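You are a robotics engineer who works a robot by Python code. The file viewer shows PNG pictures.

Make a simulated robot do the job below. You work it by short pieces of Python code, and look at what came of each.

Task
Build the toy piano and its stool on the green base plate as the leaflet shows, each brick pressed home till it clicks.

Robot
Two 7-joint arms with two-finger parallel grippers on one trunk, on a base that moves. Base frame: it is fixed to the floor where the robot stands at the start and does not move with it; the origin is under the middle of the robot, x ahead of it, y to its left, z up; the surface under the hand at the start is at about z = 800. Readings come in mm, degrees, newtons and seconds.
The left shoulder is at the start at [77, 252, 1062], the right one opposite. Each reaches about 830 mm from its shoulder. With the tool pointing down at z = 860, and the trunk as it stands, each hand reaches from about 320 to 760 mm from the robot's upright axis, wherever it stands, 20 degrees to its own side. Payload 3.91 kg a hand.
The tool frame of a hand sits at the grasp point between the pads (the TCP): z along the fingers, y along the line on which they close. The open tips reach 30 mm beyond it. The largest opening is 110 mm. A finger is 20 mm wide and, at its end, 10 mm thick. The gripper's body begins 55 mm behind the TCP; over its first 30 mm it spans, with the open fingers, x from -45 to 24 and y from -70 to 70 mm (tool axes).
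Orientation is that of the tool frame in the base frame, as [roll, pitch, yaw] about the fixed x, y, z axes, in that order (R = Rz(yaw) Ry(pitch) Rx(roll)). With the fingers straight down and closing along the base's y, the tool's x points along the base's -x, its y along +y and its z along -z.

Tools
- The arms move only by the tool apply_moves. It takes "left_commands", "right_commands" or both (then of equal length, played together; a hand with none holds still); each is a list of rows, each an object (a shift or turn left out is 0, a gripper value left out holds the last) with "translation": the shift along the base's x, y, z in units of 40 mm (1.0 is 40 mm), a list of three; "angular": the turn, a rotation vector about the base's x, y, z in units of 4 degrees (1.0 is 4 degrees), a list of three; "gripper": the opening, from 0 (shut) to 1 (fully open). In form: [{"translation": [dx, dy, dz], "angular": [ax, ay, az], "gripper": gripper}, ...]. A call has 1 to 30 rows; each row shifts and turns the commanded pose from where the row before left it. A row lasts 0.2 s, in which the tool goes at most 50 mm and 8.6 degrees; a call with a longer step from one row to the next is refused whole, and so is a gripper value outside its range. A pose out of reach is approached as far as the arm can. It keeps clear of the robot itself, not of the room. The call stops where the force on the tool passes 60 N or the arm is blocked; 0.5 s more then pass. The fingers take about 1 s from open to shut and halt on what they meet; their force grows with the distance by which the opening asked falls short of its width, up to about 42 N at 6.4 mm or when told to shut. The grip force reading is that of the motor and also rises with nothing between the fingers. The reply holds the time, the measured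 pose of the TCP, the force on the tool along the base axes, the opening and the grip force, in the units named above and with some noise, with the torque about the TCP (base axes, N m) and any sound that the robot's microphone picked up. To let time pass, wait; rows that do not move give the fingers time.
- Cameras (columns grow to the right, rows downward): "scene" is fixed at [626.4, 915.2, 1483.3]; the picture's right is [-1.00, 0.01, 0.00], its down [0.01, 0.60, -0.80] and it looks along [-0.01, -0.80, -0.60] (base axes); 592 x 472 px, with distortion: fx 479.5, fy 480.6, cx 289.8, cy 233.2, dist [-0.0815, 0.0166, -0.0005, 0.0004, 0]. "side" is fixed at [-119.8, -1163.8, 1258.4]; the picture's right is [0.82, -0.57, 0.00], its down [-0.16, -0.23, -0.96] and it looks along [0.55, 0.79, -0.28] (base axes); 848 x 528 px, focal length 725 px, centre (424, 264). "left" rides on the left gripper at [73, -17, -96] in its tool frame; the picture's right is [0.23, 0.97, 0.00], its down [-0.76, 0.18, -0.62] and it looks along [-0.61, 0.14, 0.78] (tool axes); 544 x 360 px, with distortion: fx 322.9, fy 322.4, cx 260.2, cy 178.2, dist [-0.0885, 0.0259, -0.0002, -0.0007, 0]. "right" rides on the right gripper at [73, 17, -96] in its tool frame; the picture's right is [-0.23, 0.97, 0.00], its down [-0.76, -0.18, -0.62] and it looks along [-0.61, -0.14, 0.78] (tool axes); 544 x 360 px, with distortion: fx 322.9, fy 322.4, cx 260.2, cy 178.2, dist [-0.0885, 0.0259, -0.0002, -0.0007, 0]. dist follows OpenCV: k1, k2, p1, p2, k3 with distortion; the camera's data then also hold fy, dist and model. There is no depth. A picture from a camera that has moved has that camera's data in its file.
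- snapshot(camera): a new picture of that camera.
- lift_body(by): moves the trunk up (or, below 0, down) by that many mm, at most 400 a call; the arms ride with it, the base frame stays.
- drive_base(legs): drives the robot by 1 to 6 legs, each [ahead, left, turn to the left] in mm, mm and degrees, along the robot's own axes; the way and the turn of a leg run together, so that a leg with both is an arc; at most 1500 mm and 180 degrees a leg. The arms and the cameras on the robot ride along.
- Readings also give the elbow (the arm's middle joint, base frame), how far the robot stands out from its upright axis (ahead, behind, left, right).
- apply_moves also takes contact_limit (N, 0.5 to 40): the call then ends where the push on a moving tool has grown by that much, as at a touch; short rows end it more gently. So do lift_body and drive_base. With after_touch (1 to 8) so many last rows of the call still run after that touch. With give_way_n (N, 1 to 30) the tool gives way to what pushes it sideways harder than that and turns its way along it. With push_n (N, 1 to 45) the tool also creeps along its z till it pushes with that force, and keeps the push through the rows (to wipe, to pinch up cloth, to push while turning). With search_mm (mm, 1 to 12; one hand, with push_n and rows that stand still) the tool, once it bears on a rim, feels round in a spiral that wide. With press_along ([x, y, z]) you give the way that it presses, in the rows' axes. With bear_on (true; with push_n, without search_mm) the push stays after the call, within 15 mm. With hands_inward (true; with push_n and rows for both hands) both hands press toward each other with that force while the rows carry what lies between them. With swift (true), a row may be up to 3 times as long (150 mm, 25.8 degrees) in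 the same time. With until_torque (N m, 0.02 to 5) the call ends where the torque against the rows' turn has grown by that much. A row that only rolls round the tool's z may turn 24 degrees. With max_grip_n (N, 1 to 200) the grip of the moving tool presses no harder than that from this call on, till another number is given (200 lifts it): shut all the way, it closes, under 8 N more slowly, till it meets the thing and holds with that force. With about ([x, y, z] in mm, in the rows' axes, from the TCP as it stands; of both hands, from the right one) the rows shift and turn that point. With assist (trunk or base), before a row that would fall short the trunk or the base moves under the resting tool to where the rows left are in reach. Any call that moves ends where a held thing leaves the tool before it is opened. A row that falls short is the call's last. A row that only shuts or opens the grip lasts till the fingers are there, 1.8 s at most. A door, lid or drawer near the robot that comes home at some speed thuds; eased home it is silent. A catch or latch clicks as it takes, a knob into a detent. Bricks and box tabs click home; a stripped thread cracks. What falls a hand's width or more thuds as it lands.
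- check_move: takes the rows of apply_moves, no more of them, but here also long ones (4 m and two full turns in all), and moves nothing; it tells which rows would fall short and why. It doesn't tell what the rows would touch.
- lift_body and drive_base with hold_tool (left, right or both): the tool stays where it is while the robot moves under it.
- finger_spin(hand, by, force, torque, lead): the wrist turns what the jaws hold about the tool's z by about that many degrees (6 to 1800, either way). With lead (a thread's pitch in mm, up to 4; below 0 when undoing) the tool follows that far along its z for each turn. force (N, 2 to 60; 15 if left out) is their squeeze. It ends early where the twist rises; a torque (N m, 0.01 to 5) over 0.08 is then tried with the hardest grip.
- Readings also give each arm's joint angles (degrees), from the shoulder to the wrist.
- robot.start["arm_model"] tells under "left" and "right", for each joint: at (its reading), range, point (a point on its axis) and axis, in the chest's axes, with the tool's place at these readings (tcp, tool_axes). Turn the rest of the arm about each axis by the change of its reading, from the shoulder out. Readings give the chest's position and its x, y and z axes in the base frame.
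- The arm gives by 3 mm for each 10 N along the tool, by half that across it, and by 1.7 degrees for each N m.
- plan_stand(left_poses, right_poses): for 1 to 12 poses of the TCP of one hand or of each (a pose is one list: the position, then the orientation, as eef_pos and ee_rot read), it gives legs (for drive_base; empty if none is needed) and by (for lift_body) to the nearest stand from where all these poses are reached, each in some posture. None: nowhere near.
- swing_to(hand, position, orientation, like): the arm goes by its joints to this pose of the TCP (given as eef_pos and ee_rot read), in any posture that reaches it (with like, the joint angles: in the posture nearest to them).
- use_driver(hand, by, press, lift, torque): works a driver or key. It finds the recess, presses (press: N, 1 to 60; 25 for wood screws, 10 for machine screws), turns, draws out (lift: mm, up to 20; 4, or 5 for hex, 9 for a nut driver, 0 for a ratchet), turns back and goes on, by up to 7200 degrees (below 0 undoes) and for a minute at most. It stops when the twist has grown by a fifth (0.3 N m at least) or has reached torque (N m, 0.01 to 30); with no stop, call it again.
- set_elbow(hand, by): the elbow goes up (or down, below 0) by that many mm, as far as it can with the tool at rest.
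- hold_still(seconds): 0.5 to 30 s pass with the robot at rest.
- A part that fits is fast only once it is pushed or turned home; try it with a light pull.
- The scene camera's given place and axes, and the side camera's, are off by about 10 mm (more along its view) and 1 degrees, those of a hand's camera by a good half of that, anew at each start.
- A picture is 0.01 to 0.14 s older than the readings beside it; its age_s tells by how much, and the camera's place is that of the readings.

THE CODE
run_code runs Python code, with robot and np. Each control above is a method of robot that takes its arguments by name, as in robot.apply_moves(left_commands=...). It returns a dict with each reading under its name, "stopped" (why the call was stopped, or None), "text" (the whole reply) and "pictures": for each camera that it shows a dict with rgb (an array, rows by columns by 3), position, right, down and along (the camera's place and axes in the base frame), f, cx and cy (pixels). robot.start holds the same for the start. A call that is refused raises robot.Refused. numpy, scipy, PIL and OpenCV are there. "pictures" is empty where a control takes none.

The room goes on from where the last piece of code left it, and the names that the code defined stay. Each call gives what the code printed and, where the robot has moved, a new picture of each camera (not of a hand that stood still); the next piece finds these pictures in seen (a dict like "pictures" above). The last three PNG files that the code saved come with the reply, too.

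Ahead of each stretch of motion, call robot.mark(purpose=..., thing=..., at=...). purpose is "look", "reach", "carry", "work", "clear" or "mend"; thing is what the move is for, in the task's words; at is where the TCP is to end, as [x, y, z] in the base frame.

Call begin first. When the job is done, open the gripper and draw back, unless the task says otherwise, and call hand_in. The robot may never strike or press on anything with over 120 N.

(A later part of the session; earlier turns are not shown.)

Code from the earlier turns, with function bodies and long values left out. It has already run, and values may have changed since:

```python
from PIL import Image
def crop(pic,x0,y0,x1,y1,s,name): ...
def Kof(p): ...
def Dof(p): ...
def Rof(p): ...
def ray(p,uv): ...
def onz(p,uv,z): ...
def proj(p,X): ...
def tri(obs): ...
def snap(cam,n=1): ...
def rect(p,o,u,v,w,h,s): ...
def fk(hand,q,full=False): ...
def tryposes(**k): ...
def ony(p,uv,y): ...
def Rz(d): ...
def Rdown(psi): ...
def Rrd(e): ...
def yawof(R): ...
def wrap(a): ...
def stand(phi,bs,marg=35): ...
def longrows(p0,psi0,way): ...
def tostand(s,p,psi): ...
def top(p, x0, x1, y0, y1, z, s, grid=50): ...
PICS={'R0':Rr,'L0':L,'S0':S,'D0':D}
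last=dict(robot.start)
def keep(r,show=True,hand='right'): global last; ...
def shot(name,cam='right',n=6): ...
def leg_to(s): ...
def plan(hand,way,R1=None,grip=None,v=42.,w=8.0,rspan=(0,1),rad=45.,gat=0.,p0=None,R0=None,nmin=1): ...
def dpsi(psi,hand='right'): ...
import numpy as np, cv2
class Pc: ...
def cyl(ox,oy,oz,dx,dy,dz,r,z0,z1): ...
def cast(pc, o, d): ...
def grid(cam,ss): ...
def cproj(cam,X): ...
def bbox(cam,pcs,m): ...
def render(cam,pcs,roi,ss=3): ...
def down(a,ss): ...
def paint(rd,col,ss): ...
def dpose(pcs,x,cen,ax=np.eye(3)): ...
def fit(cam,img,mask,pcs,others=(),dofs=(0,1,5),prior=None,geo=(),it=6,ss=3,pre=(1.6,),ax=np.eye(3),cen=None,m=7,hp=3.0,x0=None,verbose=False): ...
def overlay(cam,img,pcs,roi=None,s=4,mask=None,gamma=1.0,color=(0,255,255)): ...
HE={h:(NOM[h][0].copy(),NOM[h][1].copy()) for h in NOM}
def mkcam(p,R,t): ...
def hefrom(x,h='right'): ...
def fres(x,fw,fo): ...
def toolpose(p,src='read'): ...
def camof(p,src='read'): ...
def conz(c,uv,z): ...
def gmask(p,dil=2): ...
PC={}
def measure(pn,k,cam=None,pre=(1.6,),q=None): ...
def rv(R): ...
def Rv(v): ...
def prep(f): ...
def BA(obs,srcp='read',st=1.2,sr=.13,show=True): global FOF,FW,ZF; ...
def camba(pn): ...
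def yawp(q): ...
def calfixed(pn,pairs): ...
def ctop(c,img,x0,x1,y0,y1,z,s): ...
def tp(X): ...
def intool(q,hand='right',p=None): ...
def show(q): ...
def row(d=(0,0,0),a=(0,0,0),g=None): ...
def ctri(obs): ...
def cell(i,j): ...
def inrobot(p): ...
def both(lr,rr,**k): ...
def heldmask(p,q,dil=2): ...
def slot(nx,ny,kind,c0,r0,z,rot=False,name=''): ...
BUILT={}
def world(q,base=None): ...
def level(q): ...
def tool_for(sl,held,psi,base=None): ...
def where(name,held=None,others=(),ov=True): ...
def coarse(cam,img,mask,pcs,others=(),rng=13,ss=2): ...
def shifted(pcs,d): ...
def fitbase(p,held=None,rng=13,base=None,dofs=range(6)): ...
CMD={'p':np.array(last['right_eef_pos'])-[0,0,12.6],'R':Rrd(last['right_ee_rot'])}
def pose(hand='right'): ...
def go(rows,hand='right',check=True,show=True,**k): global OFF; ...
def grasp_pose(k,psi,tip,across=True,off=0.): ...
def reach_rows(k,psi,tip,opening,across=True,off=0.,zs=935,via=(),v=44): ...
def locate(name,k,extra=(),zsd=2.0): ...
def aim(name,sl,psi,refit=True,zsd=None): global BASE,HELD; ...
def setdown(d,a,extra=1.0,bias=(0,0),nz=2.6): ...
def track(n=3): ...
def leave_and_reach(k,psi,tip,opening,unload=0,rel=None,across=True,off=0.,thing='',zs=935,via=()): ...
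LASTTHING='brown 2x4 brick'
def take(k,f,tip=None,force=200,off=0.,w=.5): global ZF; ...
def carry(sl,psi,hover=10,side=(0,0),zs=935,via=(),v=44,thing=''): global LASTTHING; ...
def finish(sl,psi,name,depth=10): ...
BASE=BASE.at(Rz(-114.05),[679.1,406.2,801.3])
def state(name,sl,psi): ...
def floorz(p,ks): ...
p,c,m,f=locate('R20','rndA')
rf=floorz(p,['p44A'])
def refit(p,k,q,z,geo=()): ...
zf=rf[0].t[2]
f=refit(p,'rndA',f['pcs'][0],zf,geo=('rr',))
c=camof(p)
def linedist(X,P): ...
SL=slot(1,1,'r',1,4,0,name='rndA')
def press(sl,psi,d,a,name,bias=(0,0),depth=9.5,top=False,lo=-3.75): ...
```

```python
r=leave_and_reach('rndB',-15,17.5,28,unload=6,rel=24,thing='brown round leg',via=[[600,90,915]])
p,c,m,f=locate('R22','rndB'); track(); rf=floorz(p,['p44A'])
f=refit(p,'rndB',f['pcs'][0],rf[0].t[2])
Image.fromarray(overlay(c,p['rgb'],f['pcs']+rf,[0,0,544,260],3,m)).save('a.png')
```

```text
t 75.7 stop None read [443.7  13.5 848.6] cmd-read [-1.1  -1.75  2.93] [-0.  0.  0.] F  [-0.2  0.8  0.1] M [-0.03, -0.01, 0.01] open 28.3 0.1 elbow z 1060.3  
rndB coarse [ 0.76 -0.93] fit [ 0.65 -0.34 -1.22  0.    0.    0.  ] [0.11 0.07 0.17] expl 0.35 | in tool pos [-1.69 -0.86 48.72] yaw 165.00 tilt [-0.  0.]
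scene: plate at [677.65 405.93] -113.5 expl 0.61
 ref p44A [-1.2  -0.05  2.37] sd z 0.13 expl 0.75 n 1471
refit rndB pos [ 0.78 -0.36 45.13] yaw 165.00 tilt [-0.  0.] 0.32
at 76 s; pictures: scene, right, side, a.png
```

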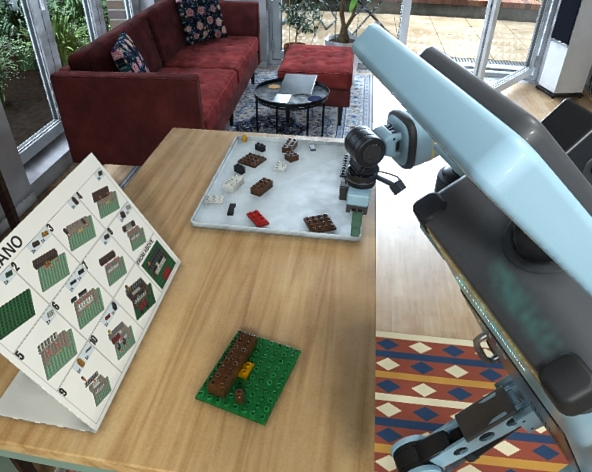

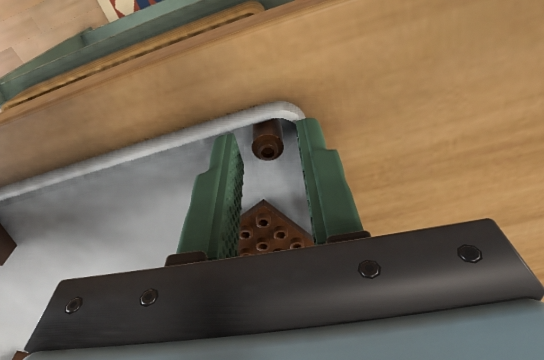

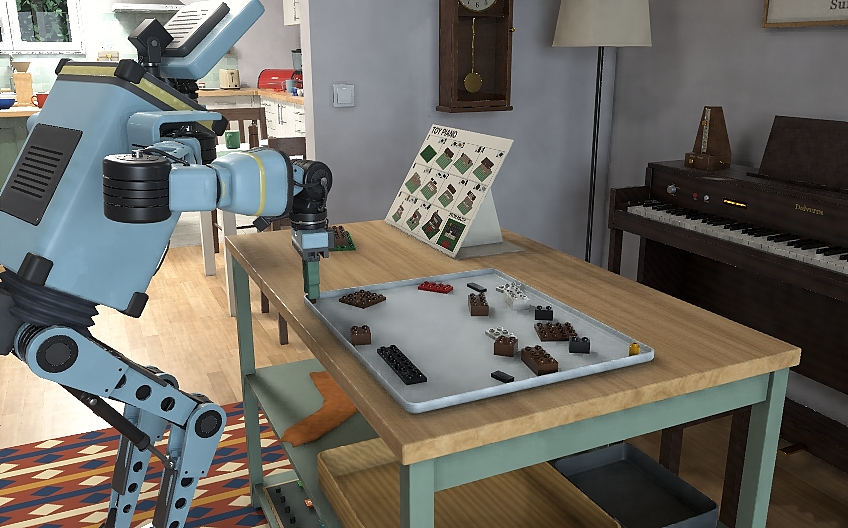

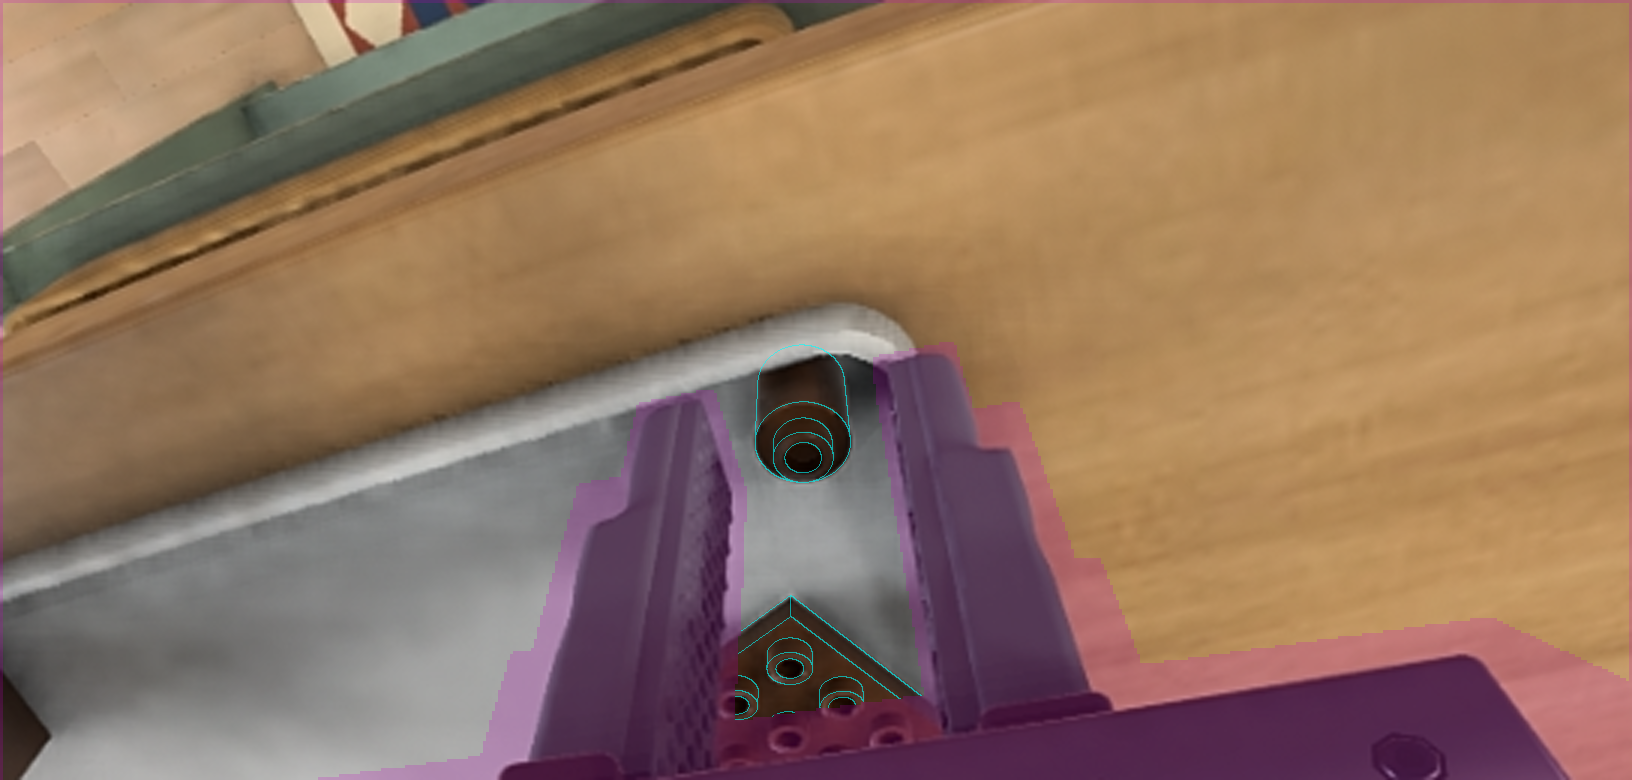

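```python
m2=m.copy(); m2[:127]=False
g=fit(c,p['rgb'],m2,[PC['rndB'],PC['p44A']],dofs=(0,1,2),pre=(1.6,),prior=[5,5,3,1,1,1]); print(g['x'],g['sd'],g['expl'],show(intool(g['pcs'][0])))
Image.fromarray(overlay(c,p['rgb'],g['pcs'],[200,90,340,250],6,m2)).save('a.png')
```

```text
[ 0.1  -0.58  0.87  0.    0.    0.  ] [0.06 0.03 0.07] 0.7932680843043052 pos [-0.25 -0.53 46.63] yaw 165.00 tilt [-0.  0.]
at 76 s; pictures: a.png
```

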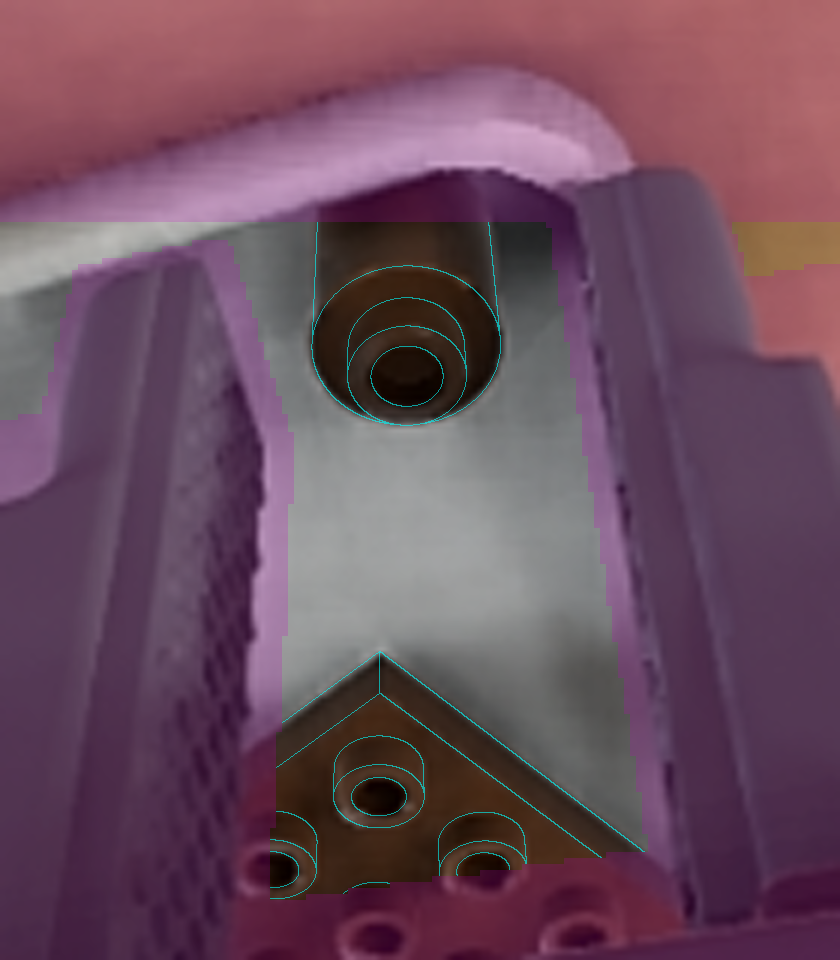

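```python
T,R=pose(); r=go([row(R@[-.25,-.6,2.6])],check=False)
if r['right_force'][2]<1.8:
    r=go([row(g=0),row(g=0)],check=False,max_grip_n=30)
    HELD=intool(g['pcs'][0]); PC.pop('rndB'); p=shot('H_rndB'); ch=mkcam(p,*HE['right']); m2=gmask(p,1); m2[:130]=False
    h=fit(ch,p['rgb'],m2,[HELD],dofs=(0,1)); HELD=h['pcs'][0]; print(show(HELD),h['expl'])
    SL=slot(1,1,'r',8,4,0,name='rndB')
    r=carry(SL,-24,hover=10,thing='brown round leg',via=[[590,80,920]])
    d,a=aim('R23',SL,yawof(CMD['R']))
    p=PICS['R23']; h=fit(ch,p['rgb'],gmask(p,1),[HELD],dofs=(0,1,3,4),pre=(),prior=[2,2,1,5,5,1]); print(h['x'],h['sd'],h['expl'])
    Image.fromarray(overlay(ch,p['rgb'],[HELD],[220,95,320,175],10,gmask(p,1),gamma=.6)).save('b.png')
```

```text
t 76.3 stop None read [442.8  11.8 845. ] cmd-read [-0.11 -0.69  3.93] [-0.03 -0.1   0.1 ] F  [ 0.2 -0.2 -1.2] M [0.03, 0.0, 0.02] open 28.3 0.1 elbow z 1060.3  
t 77.7 stop None read [442.8  11.9 845. ] cmd-read [-0.11 -0.79  3.93] [-0.03 -0.1  -0.1 ] F [0.0, -0.09, -0.02] [ 0.   0.3 -0.5] M [-0.03, -0.03, 0.04] open 14.5 25.2 elbow z 1060.9  
pos [-0.03 -0.04 44.03] yaw 165.00 tilt [-0.  0.] 0.8657233231054783
t 81.1 stop None read [650.  359.4 859. ] cmd-read [-1.27 -1.77  2.71] [ 0.1  -0.26 -0.4 ] F  [ 0.5 -0.4 -0.2] M [-0.03, 0.0, -0.02] open 14.5 25.2 elbow z 1032.3  
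base coarse [1.12 0.62] fit [-0.28 -0.28  0.57  0.16 -0.21 -0.22] expl 0.71 pos [679.52 405.97 801.85] yaw -114.01 tilt [-0.21 -0.16]
held now [-0.1   0.09  0.    0.    0.    0.  ] 0.16
to seat [ 0.67  0.47 -9.67] [-0.  0.  0.]
[-0.34  0.04  0.    0.71  2.11  0.  ] [0.09 0.11 0.55 0.48] 0.2686557278409074
at 81 s; pictures: scene, right, side, a.png, b.png
```

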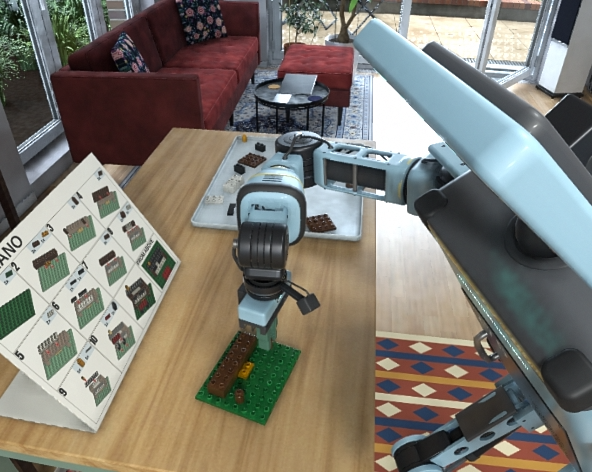

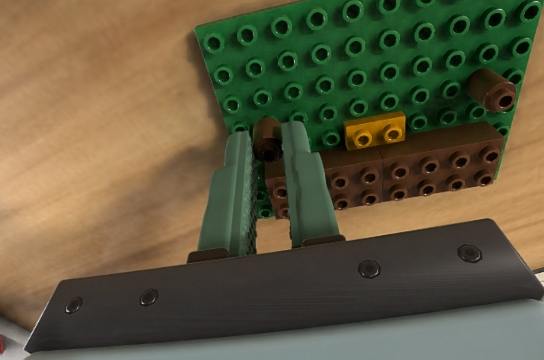

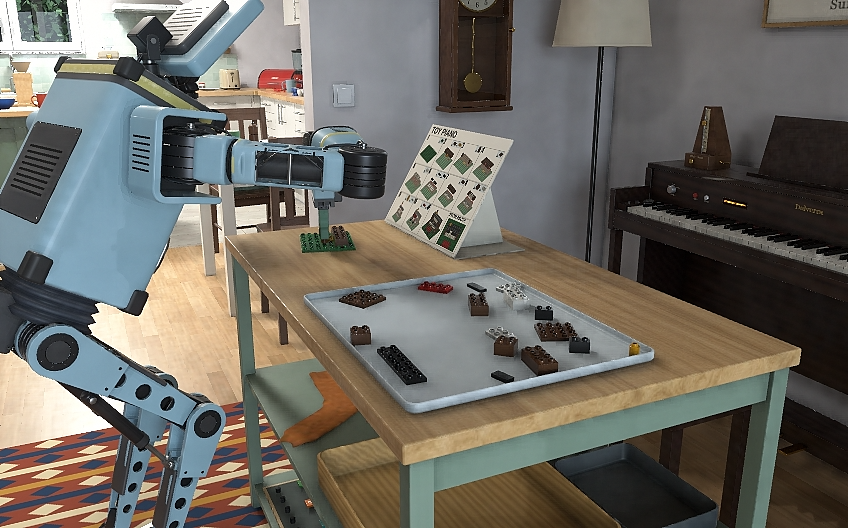

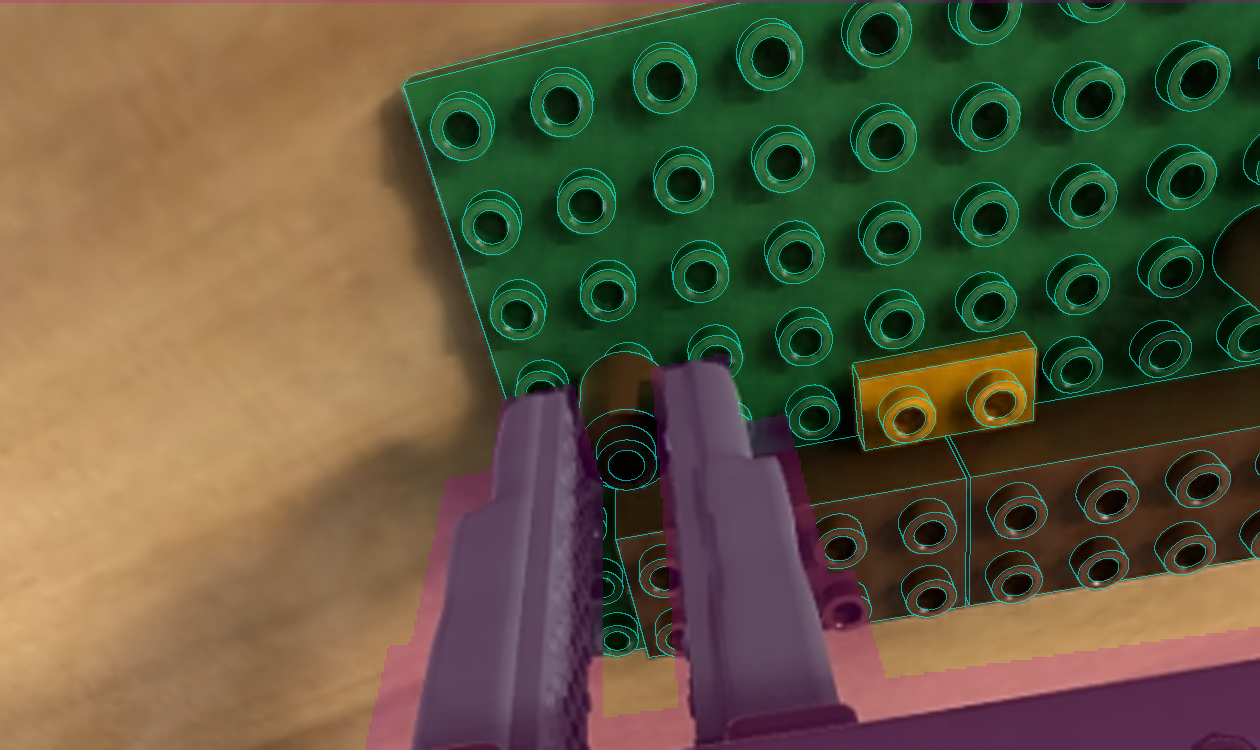

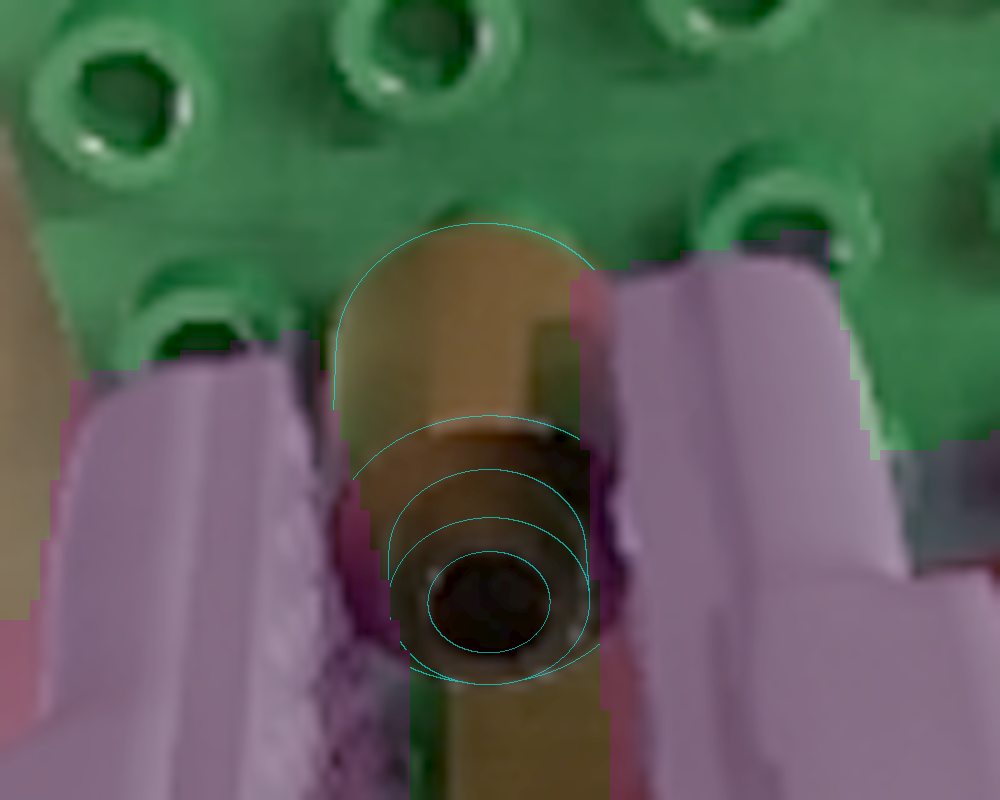

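```python
r,d=press(SL,-24,d,a,'rndB',depth=6)
```

```text
t 82.3 stop None read [650.4 360.2 851.6] cmd-read [-1.01 -2.1   0.14] [ 0.05 -0.13 -0.4 ] F  [-1.1 -1.   5.1] M [0.01, 0.03, 0.02] open 14.5 25.1 elbow z 1029.2  
base coarse [-0.19  0.63] fit [-0.17 -0.34  0.29  0.13 -0.14 -0.1 ] expl 0.71 pos [679.14 406.26 802.13] yaw -114.11 tilt [-0.14 -0.13]
to seat [-0.45  0.34 -1.93] plate axes [-0.12 -0.56 -1.93] [-0.  0.  0.] | slip [-0.15  0.07  0.08  0.    0.    0.  ] 0.24
t 83.4 stop None read [650.8 358.9 847.6] cmd-read [-1.41 -0.8  -1.86] [ 0.14 -0.17 -0.4 ] F [-1.47, -1.18, 11.55] [-0.5 -1.8 10.3] M [-0.05, 0.09, -0.02] open 14.5 24.9 elbow z 1026.9 HEARD click
base coarse [-0.96  0.43] fit [ 0.57 -0.15 -0.91  0.16 -0.09 -0.11] expl 0.7 pos [679.1  406.25 800.94] yaw -114.12 tilt [-0.09 -0.16]
to seat [-0.49  0.33  0.88] plate axes [-0.11 -0.58  0.88] [-0.  0.  0.] | slip [ 0.02  0.19 -0.35  0.    0.    0.  ] 0.15
scene: plate at [677.75 406.26] -113.58 expl 0.65
at 83 s; pictures: scene, right, side
```

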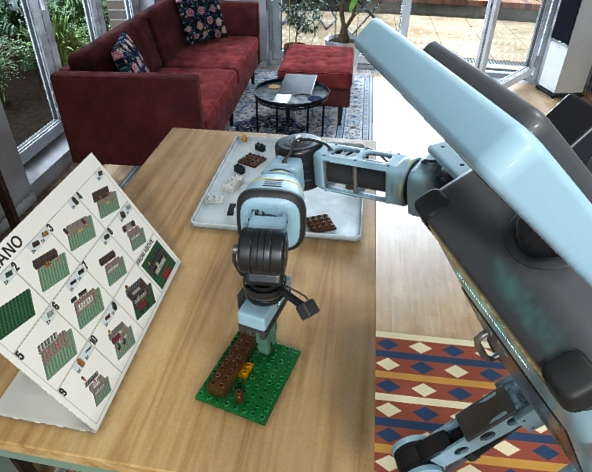

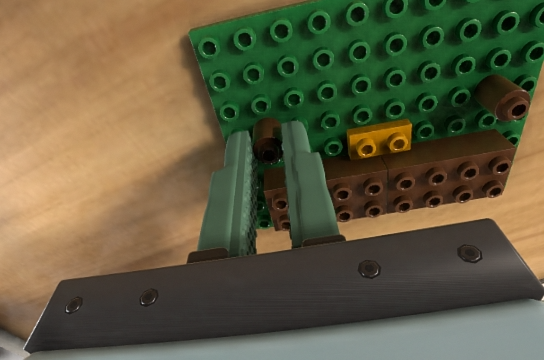

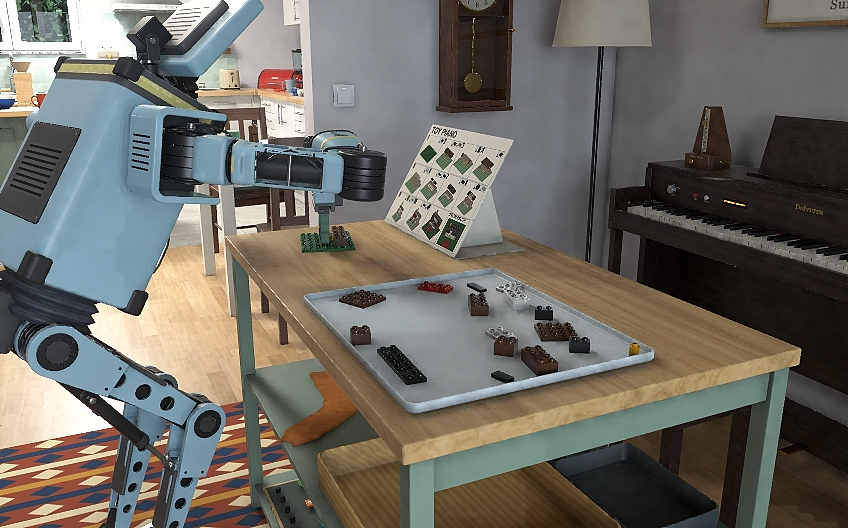

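```python
BUILT['rndB']=SL
PC['p44A']=g['pcs'][1]; ZF=PC['p44A'].t[2]; print(ZF)
def reach_rows(k,psi,tip,opening,across=True,off=0.,zs=935,via=(),v=44):
    T,R=pose(); Tg,ps=grasp_pose(k,psi,tip+1,across,off)
    way=[np.r_[T[:2],zs]]+list(via)+[np.r_[Tg[:2],915],Tg]
    return plan('right',way,ps-yawof(R),grip=opening,gat=.12,rspan=(.09,.86),v=v,rad=38,w=8.5),Tg,ps
r=leave_and_reach('p44A',107,5,78,unload=6,rel=24,thing='brown 4x4 plate')
p,c,m,f=locate('R24','p44A'); track()
Image.fromarray(overlay(c,p['rgb'],f['pcs'],[0,0,544,260],3,m)).save('a.png')
```

```text
804.9029852956354
t 89.1 stop None read [526.3 -33.6 838. ] cmd-read [-1.01 -1.33  2.9 ] [ 0.03 -0.1  -0.11] F  [-0.2 -0.3 -0.2] M [0.01, -0.01, 0.0] open 78.1 0.0 elbow z 1073.1  
p44A coarse [-0.57  1.07] fit [ 0.04 -0.58  0.57  0.    0.   -0.3 ] [0.01 0.03 0.05 0.03] expl 0.34 | in tool pos [-0.61  0.36 35.43] yaw -179.70 tilt [-0. -0.]
scene: plate at [677.8 406.3] -113.54 expl 0.63
at 89 s; pictures: scene, right, side, a.png
```

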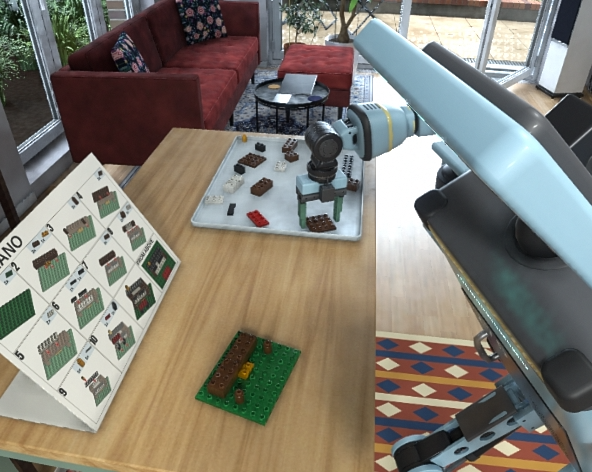

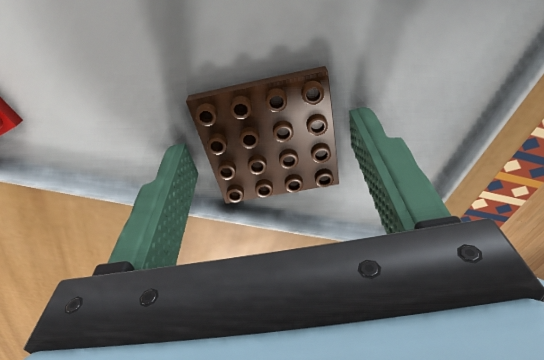

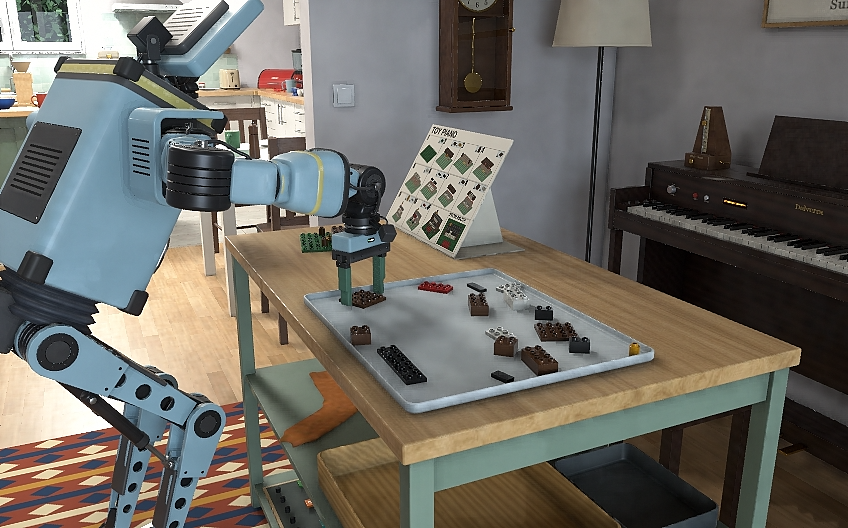

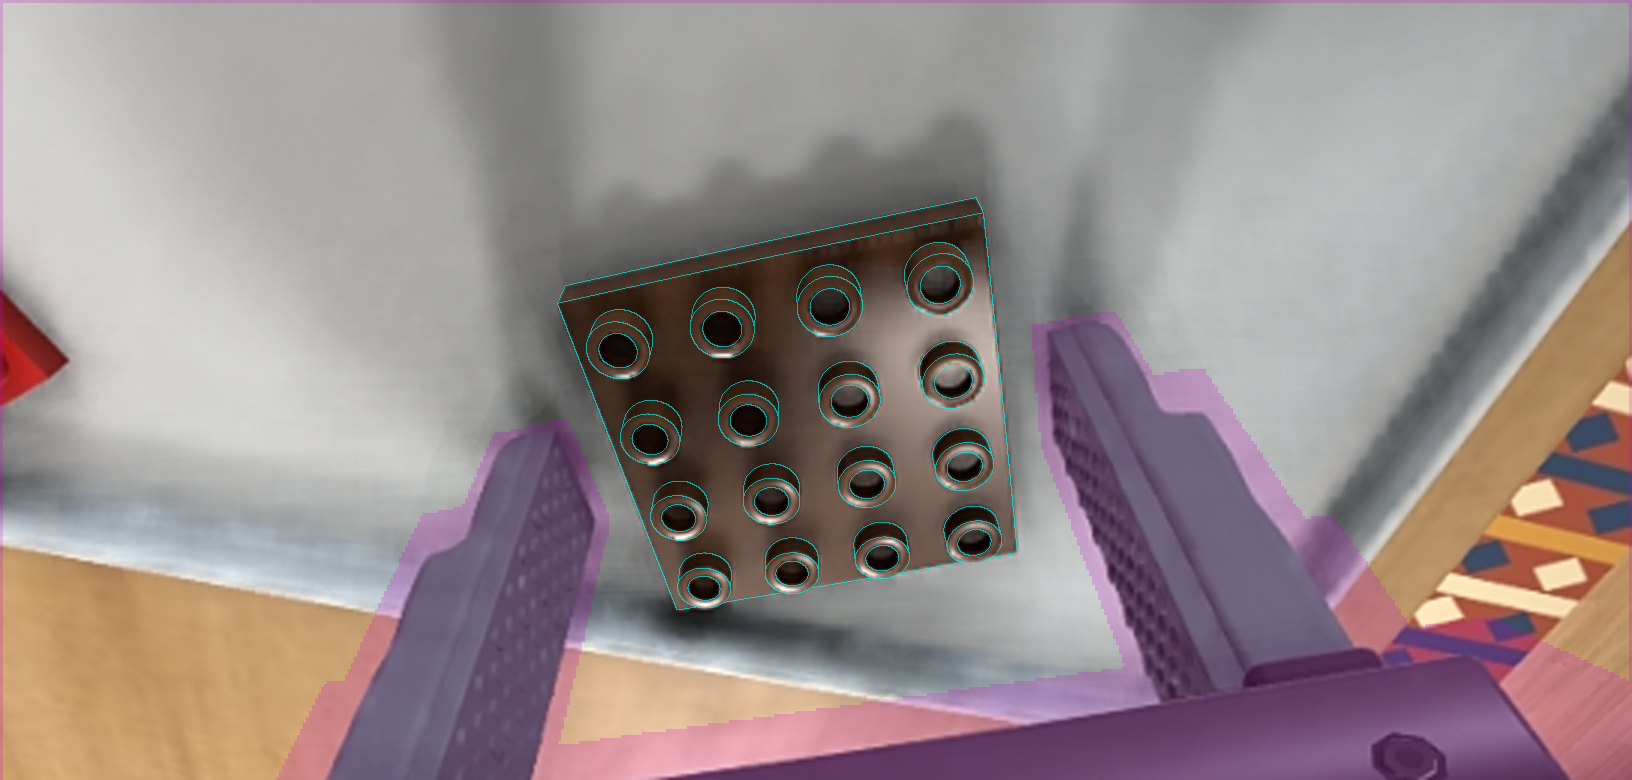

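```python
HELD=take('p44A',f,tip=1.0,force=200)
SL=slot(4,4,'p',1,1,19.2,name='p44A')
r=carry(SL,66,hover=10,thing='brown 4x4 plate')
d,a=aim('R25',SL,66)
```

```text
t 90.2 stop None read [525.3 -33.2 836.4] cmd-read [-0.54 -1.24  1.07] [ 0.1   0.03 -0.41] F  [ 0.2 -0.4 -0.3] M [-0.01, 0.06, 0.0] open 62.7 41.7 elbow z 1076.6  
held pos [ 0.92  0.1  32.  ] yaw -179.88 tilt [-0. -0.] 0.37 z free [-0.15 -0.03  0.26] 0.05
t 94.1 stop None read [708.7 431.3 866.7] cmd-read [-1.11 -1.83  2.75] [ 0.13  0.05 -0.3 ] F  [-0.5  0.3  0. ] M [0.01, 0.01, 0.04] open 62.7 41.4 elbow z 1034.6  
base coarse [-0.41  0.3 ] fit [ 0.11 -0.12 -0.15 -0.2   0.03 -0.07] expl 0.53 pos [679.18 406.09 801.7 ] yaw -114.08 tilt [0.03 0.2 ]
held now [ 0.04  0.07  0.    0.    0.   -0.1 ] 0.48
to seat [ -0.21   0.32 -10.24] [-0.2   0.03 -0.12]
at 94 s; pictures: scene, right, side, a.png
```

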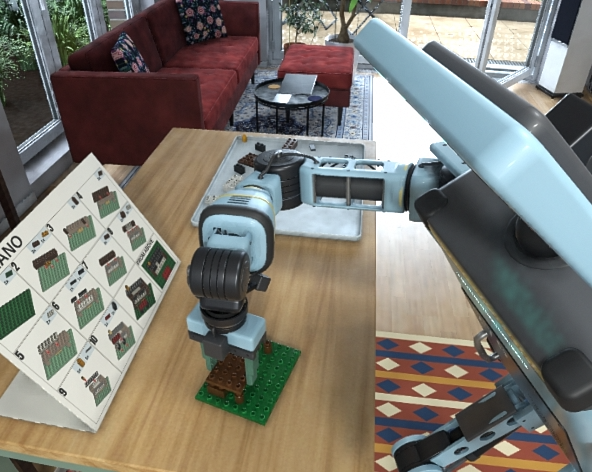

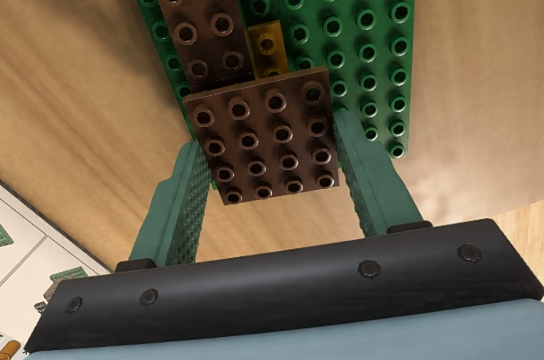

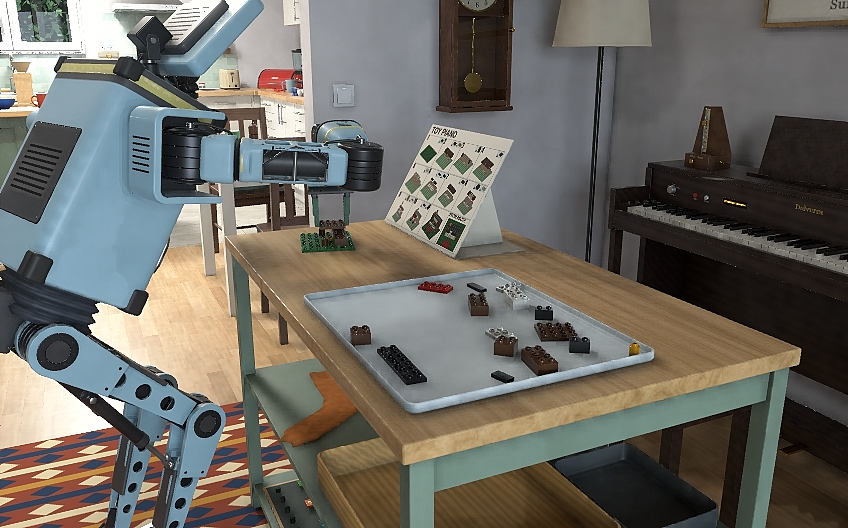

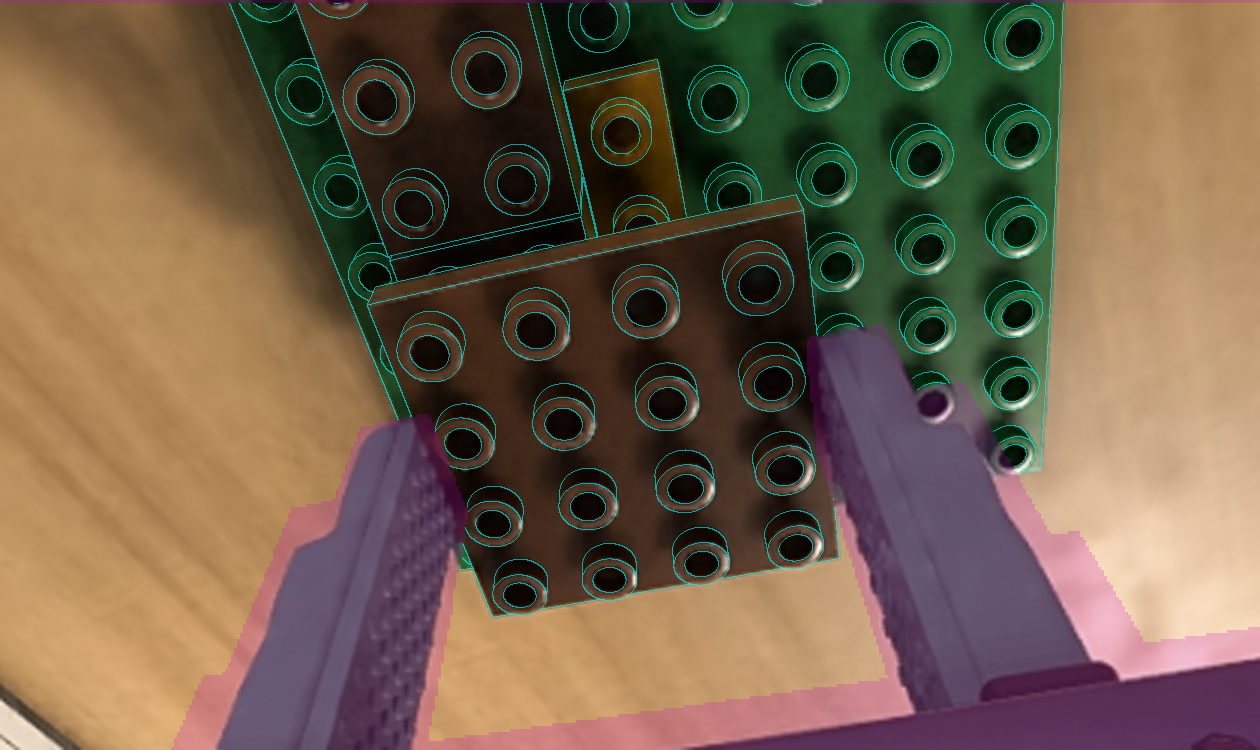

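```python
r,d=press(SL,66,d,a,'p44A',depth=11)
```

```text
t 95.3 stop None read [709.  432.2 860.3] cmd-read [-1.62 -2.42 -1.4 ] [ 0.08  0.18 -0.41] F  [-0.6  0.3  8.4] M [-0.07, 0.09, 0.02] open 62.7 41.6 elbow z 1028.2  
base coarse [-0.53 -0.8 ] fit [-0.03 -0.08 -0.54 -0.29  0.04 -0.2 ] expl 0.53 pos [678.61 405.2  801.16] yaw -114.28 tilt [0.04 0.29]
to seat [-0.47 -0.89 -4.43] plate axes [ 0.99 -0.07 -4.44] [-0.29  0.04 -0.2 ] | slip [-0.42 -0.09  0.74  0.32  0.    0.07] 0.49
NOT PRESSED
at 95 s; pictures: scene, right, side
```

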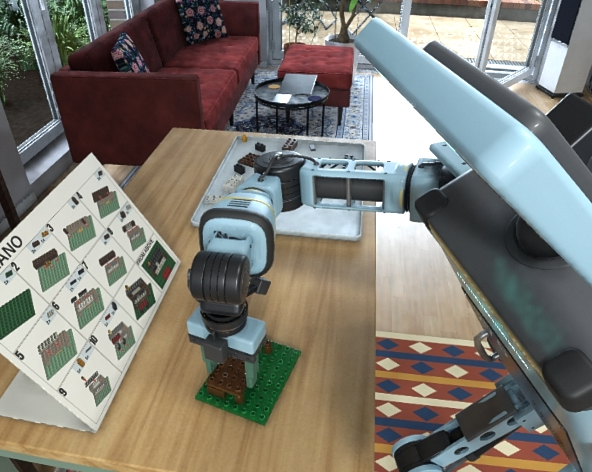

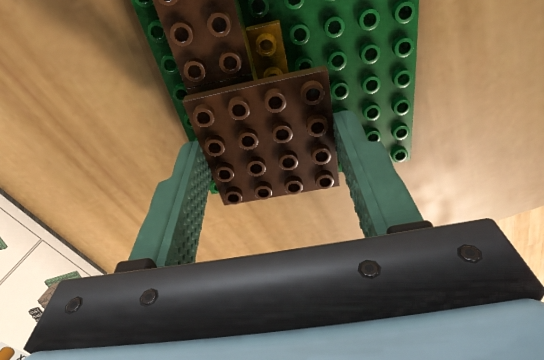

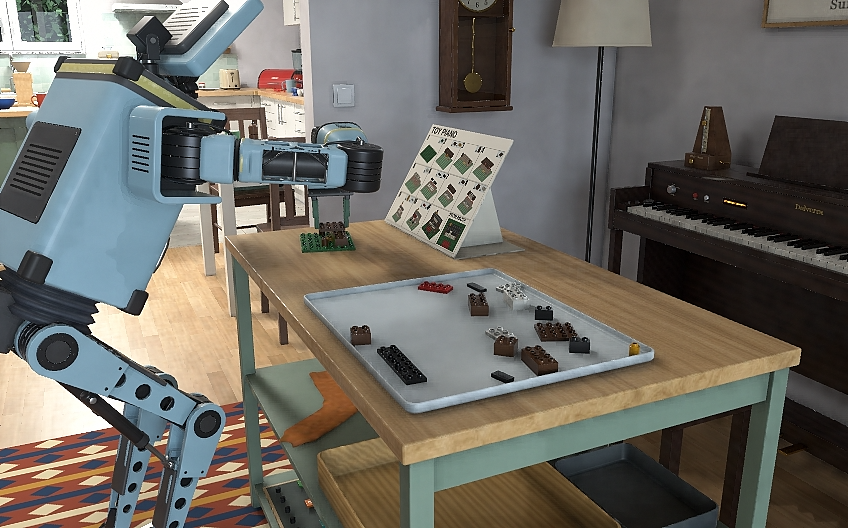

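```python
X=BASE.R[:,0]
r=go([row(X*.7+[0,0,1.5],[0,0,-.2]),row(X*.6),row([0,0,-1.5])],check=False)
d=state('p44A_s2',SL,66)
```

```text
t 96.0 stop None read [708.6 431.4 863. ] cmd-read [-1.75 -2.8  -4.1 ] [ 0.12  0.27 -0.21] F  [ 0.5 -0.4  8.7] M [-0.16, 0.03, 0.06] open 62.7 41.7 elbow z 1029.8  
base coarse [-1.33 -0.22] fit [ 0.26 -1.34  1.96 -0.01  0.29  0.09] expl 0.52 pos [678.06 404.57 803.66] yaw -113.99 tilt [0.29 0.01]
to seat [-0.36 -0.48 -4.64] plate axes [ 0.57 -0.11 -4.64] [-0.01  0.29  0.29] | slip [-0.44 -0.09  0.77  0.36 -0.    0.07] 0.49
at 96 s; pictures: scene, side
```

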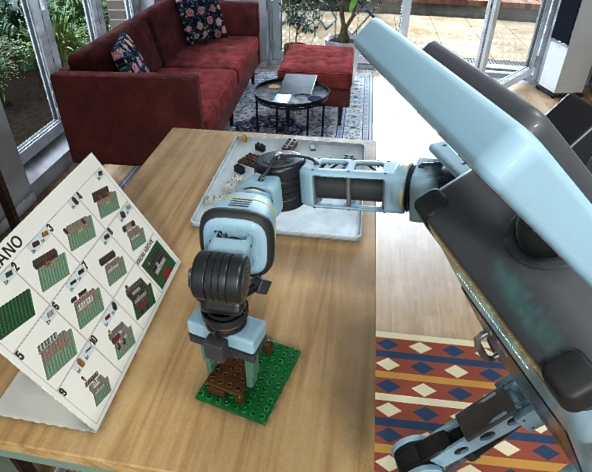

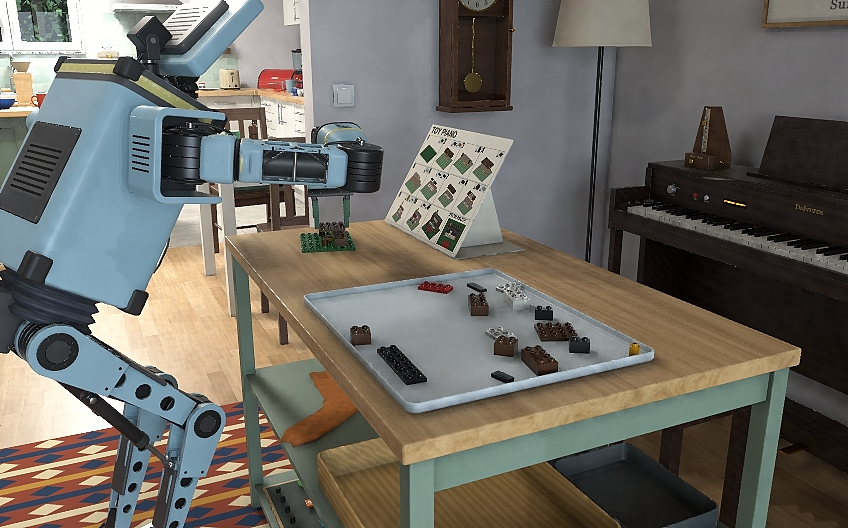

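```python
for pn in('R25','p44A_s','p44A_s2'):
    p=PICS[pn]; c=camof(p); m=heldmask(p,HELD); b,f,_,_=fitbase(p,HELD)
    allq=[world(q,b) for q in BUILT.values()]
    g1=fit(c,p['rgb'],m,[b],allq,dofs=range(6),ss=2,pre=(),ax=b.R,cen=b.t+[0,0,10],prior=[5,5,3,.3,.3,3]); print('  base only',g1['x'],round(g1['expl'],2))
    q=world(BUILT['brB'],b); g2=fit(c,p['rgb'],m,[q],[b]+[world(v,b) for k,v in BUILT.items() if k!='brB'],dofs=(0,1,2),pre=(),ax=b.R); print('  brB',g2['x'],g2['sd'],round(g2['expl'],2))
    hq=HELD.moved(p['R'],p['T'])
    for dofs in((0,1,5),(0,1,2,5),range(6)):
        g3=fit(c,p['rgb'],gmask(p,1),[hq],[b]+allq,dofs=dofs,pre=(),ax=b.R,prior=[2,2,2,1,1,1]); w=world(SL,b); h=g3['pcs'][0]
        print('  held-slot',b.R.T@(h.t-w.t),'fit',g3['x'],round(g3['expl'],2))
Image.fromarray(overlay(c,p['rgb'],[hq,b]+allq,[150,0,400,215],6,gmask(p,1),gamma=.6)).save('a.png')
```

```text
base coarse [0. 0.] fit [ 0.   -0.   -0.01 -0.2   0.05  0.  ] expl 0.53 pos [679.18 406.09 801.69] yaw -114.08 tilt [0.05 0.2 ]
  base only [-0.01  0.02 -0.06 -0.07  0.17  0.02] 0.53
  brB [-0.03 -0.01  0.    0.    0.    0.  ] [0.02 0.02 0.07] 0.6
  held-slot [ 0.21  0.27 10.26] fit [ 0.07 -0.02  0.    0.    0.    0.04] 0.59
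  held-slot [-0.17  0.38  9.62] fit [-0.31  0.09 -0.64  0.    0.    0.03] 0.61
  held-slot [-0.06  0.38  9.77] fit [-0.22  0.05 -0.49  0.33 -0.23 -0.11] 0.61
base coarse [-0.53 -0.8 ] fit [-0.03 -0.08 -0.54 -0.29  0.04 -0.2 ] expl 0.53 pos [678.61 405.2  801.16] yaw -114.28 tilt [0.04 0.29]
  base only [-0.03  0.02 -0.12 -0.12  0.18  0.01] 0.53
  brB [-0.06  0.   -0.17  0.    0.    0.  ] [0.02 0.02 0.06] 0.63
  held-slot [-1.07  0.01  4.43] fit [ 0.07 -0.01  0.    0.    0.    0.03] 0.58
  held-slot [-1.44  0.11  3.83] fit [-0.29  0.09 -0.61  0.    0.    0.03] 0.59
  held-slot [-1.3   0.11  4.02] fit [-0.18  0.05 -0.41  0.32 -0.23 -0.1 ] 0.6
base coarse [-1.33 -0.22] fit [ 0.26 -1.34  1.96 -0.01  0.29  0.09] expl 0.52 pos [678.06 404.57 803.66] yaw -113.99 tilt [0.29 0.01]
  base only [ 0.01  0.    0.07  0.08  0.11 -0.02] 0.51
  brB [-0.02 -0.   -0.03  0.    0.    0.  ] [0.02 0.02 0.06] 0.61
  held-slot [-0.57  0.24  4.64] fit [ 0.08 -0.02  0.    0.    0.    0.04] 0.57
  held-slot [-0.96  0.35  4.  ] fit [-0.31  0.1  -0.64  0.    0.    0.04] 0.59
  held-slot [-0.83  0.35  4.17] fit [-0.21  0.06 -0.46  0.34 -0.22 -0.1 ] 0.59
at 96 s; pictures: a.png
```

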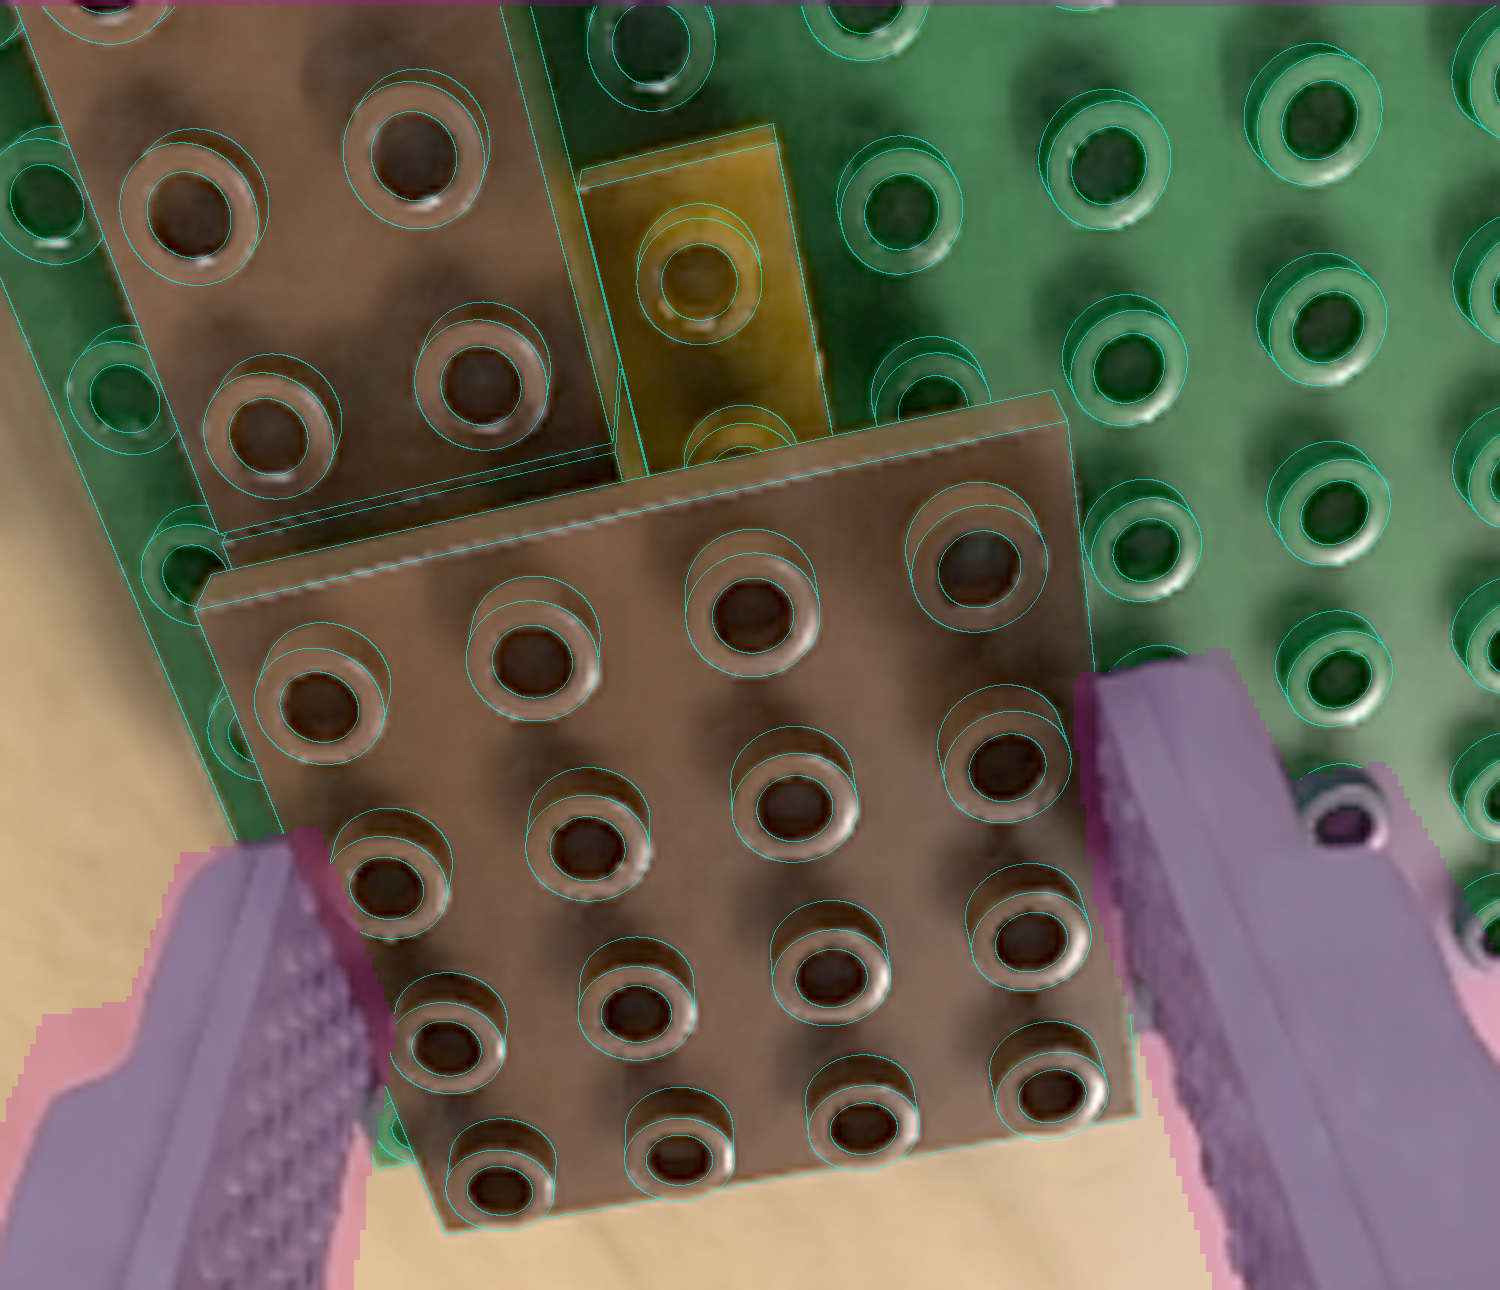

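```python
HELD=HELD.at(HELD.R,HELD.t+[-.2,-.06,.5])
robot.mark(purpose='mend',thing='brown 4x4 plate',at=[float(x) for x in CMD['p']])
r=go([row([0,0,3.5]),row(X*.5+[0,0,2.6],[0,0,.2])],check=False)
d,a=aim('R26',SL,66,refit=False); print(BASE.R.T@d); track()
```

```text
t 96.7 stop None read [707.7 429.3 863.7] cmd-read [-1.05 -1.16  1.3 ] [ 0.09 -0.04  0.09] F  [-1.2 -0.3  0.6] M [0.01, 0.02, -0.01] open 62.7 41.2 elbow z 1030.1  
base coarse [-1.2  -0.92] fit [ 0.24 -0.08 -0.17 -0.32  0.09 -0.03] expl 0.52 pos [678.22 405.07 801.53] yaw -114.11 tilt [0.09 0.32]
held now [-0.08  0.02  0.    0.    0.   -0.06] 0.5
to seat [-0.3   0.58 -5.55] [-0.32  0.09 -0.04]
[-0.4  -0.5  -5.55]
scene: plate at [677.19 405.27] -113.9 expl 0.57
at 97 s; pictures: scene, side, a.png
```

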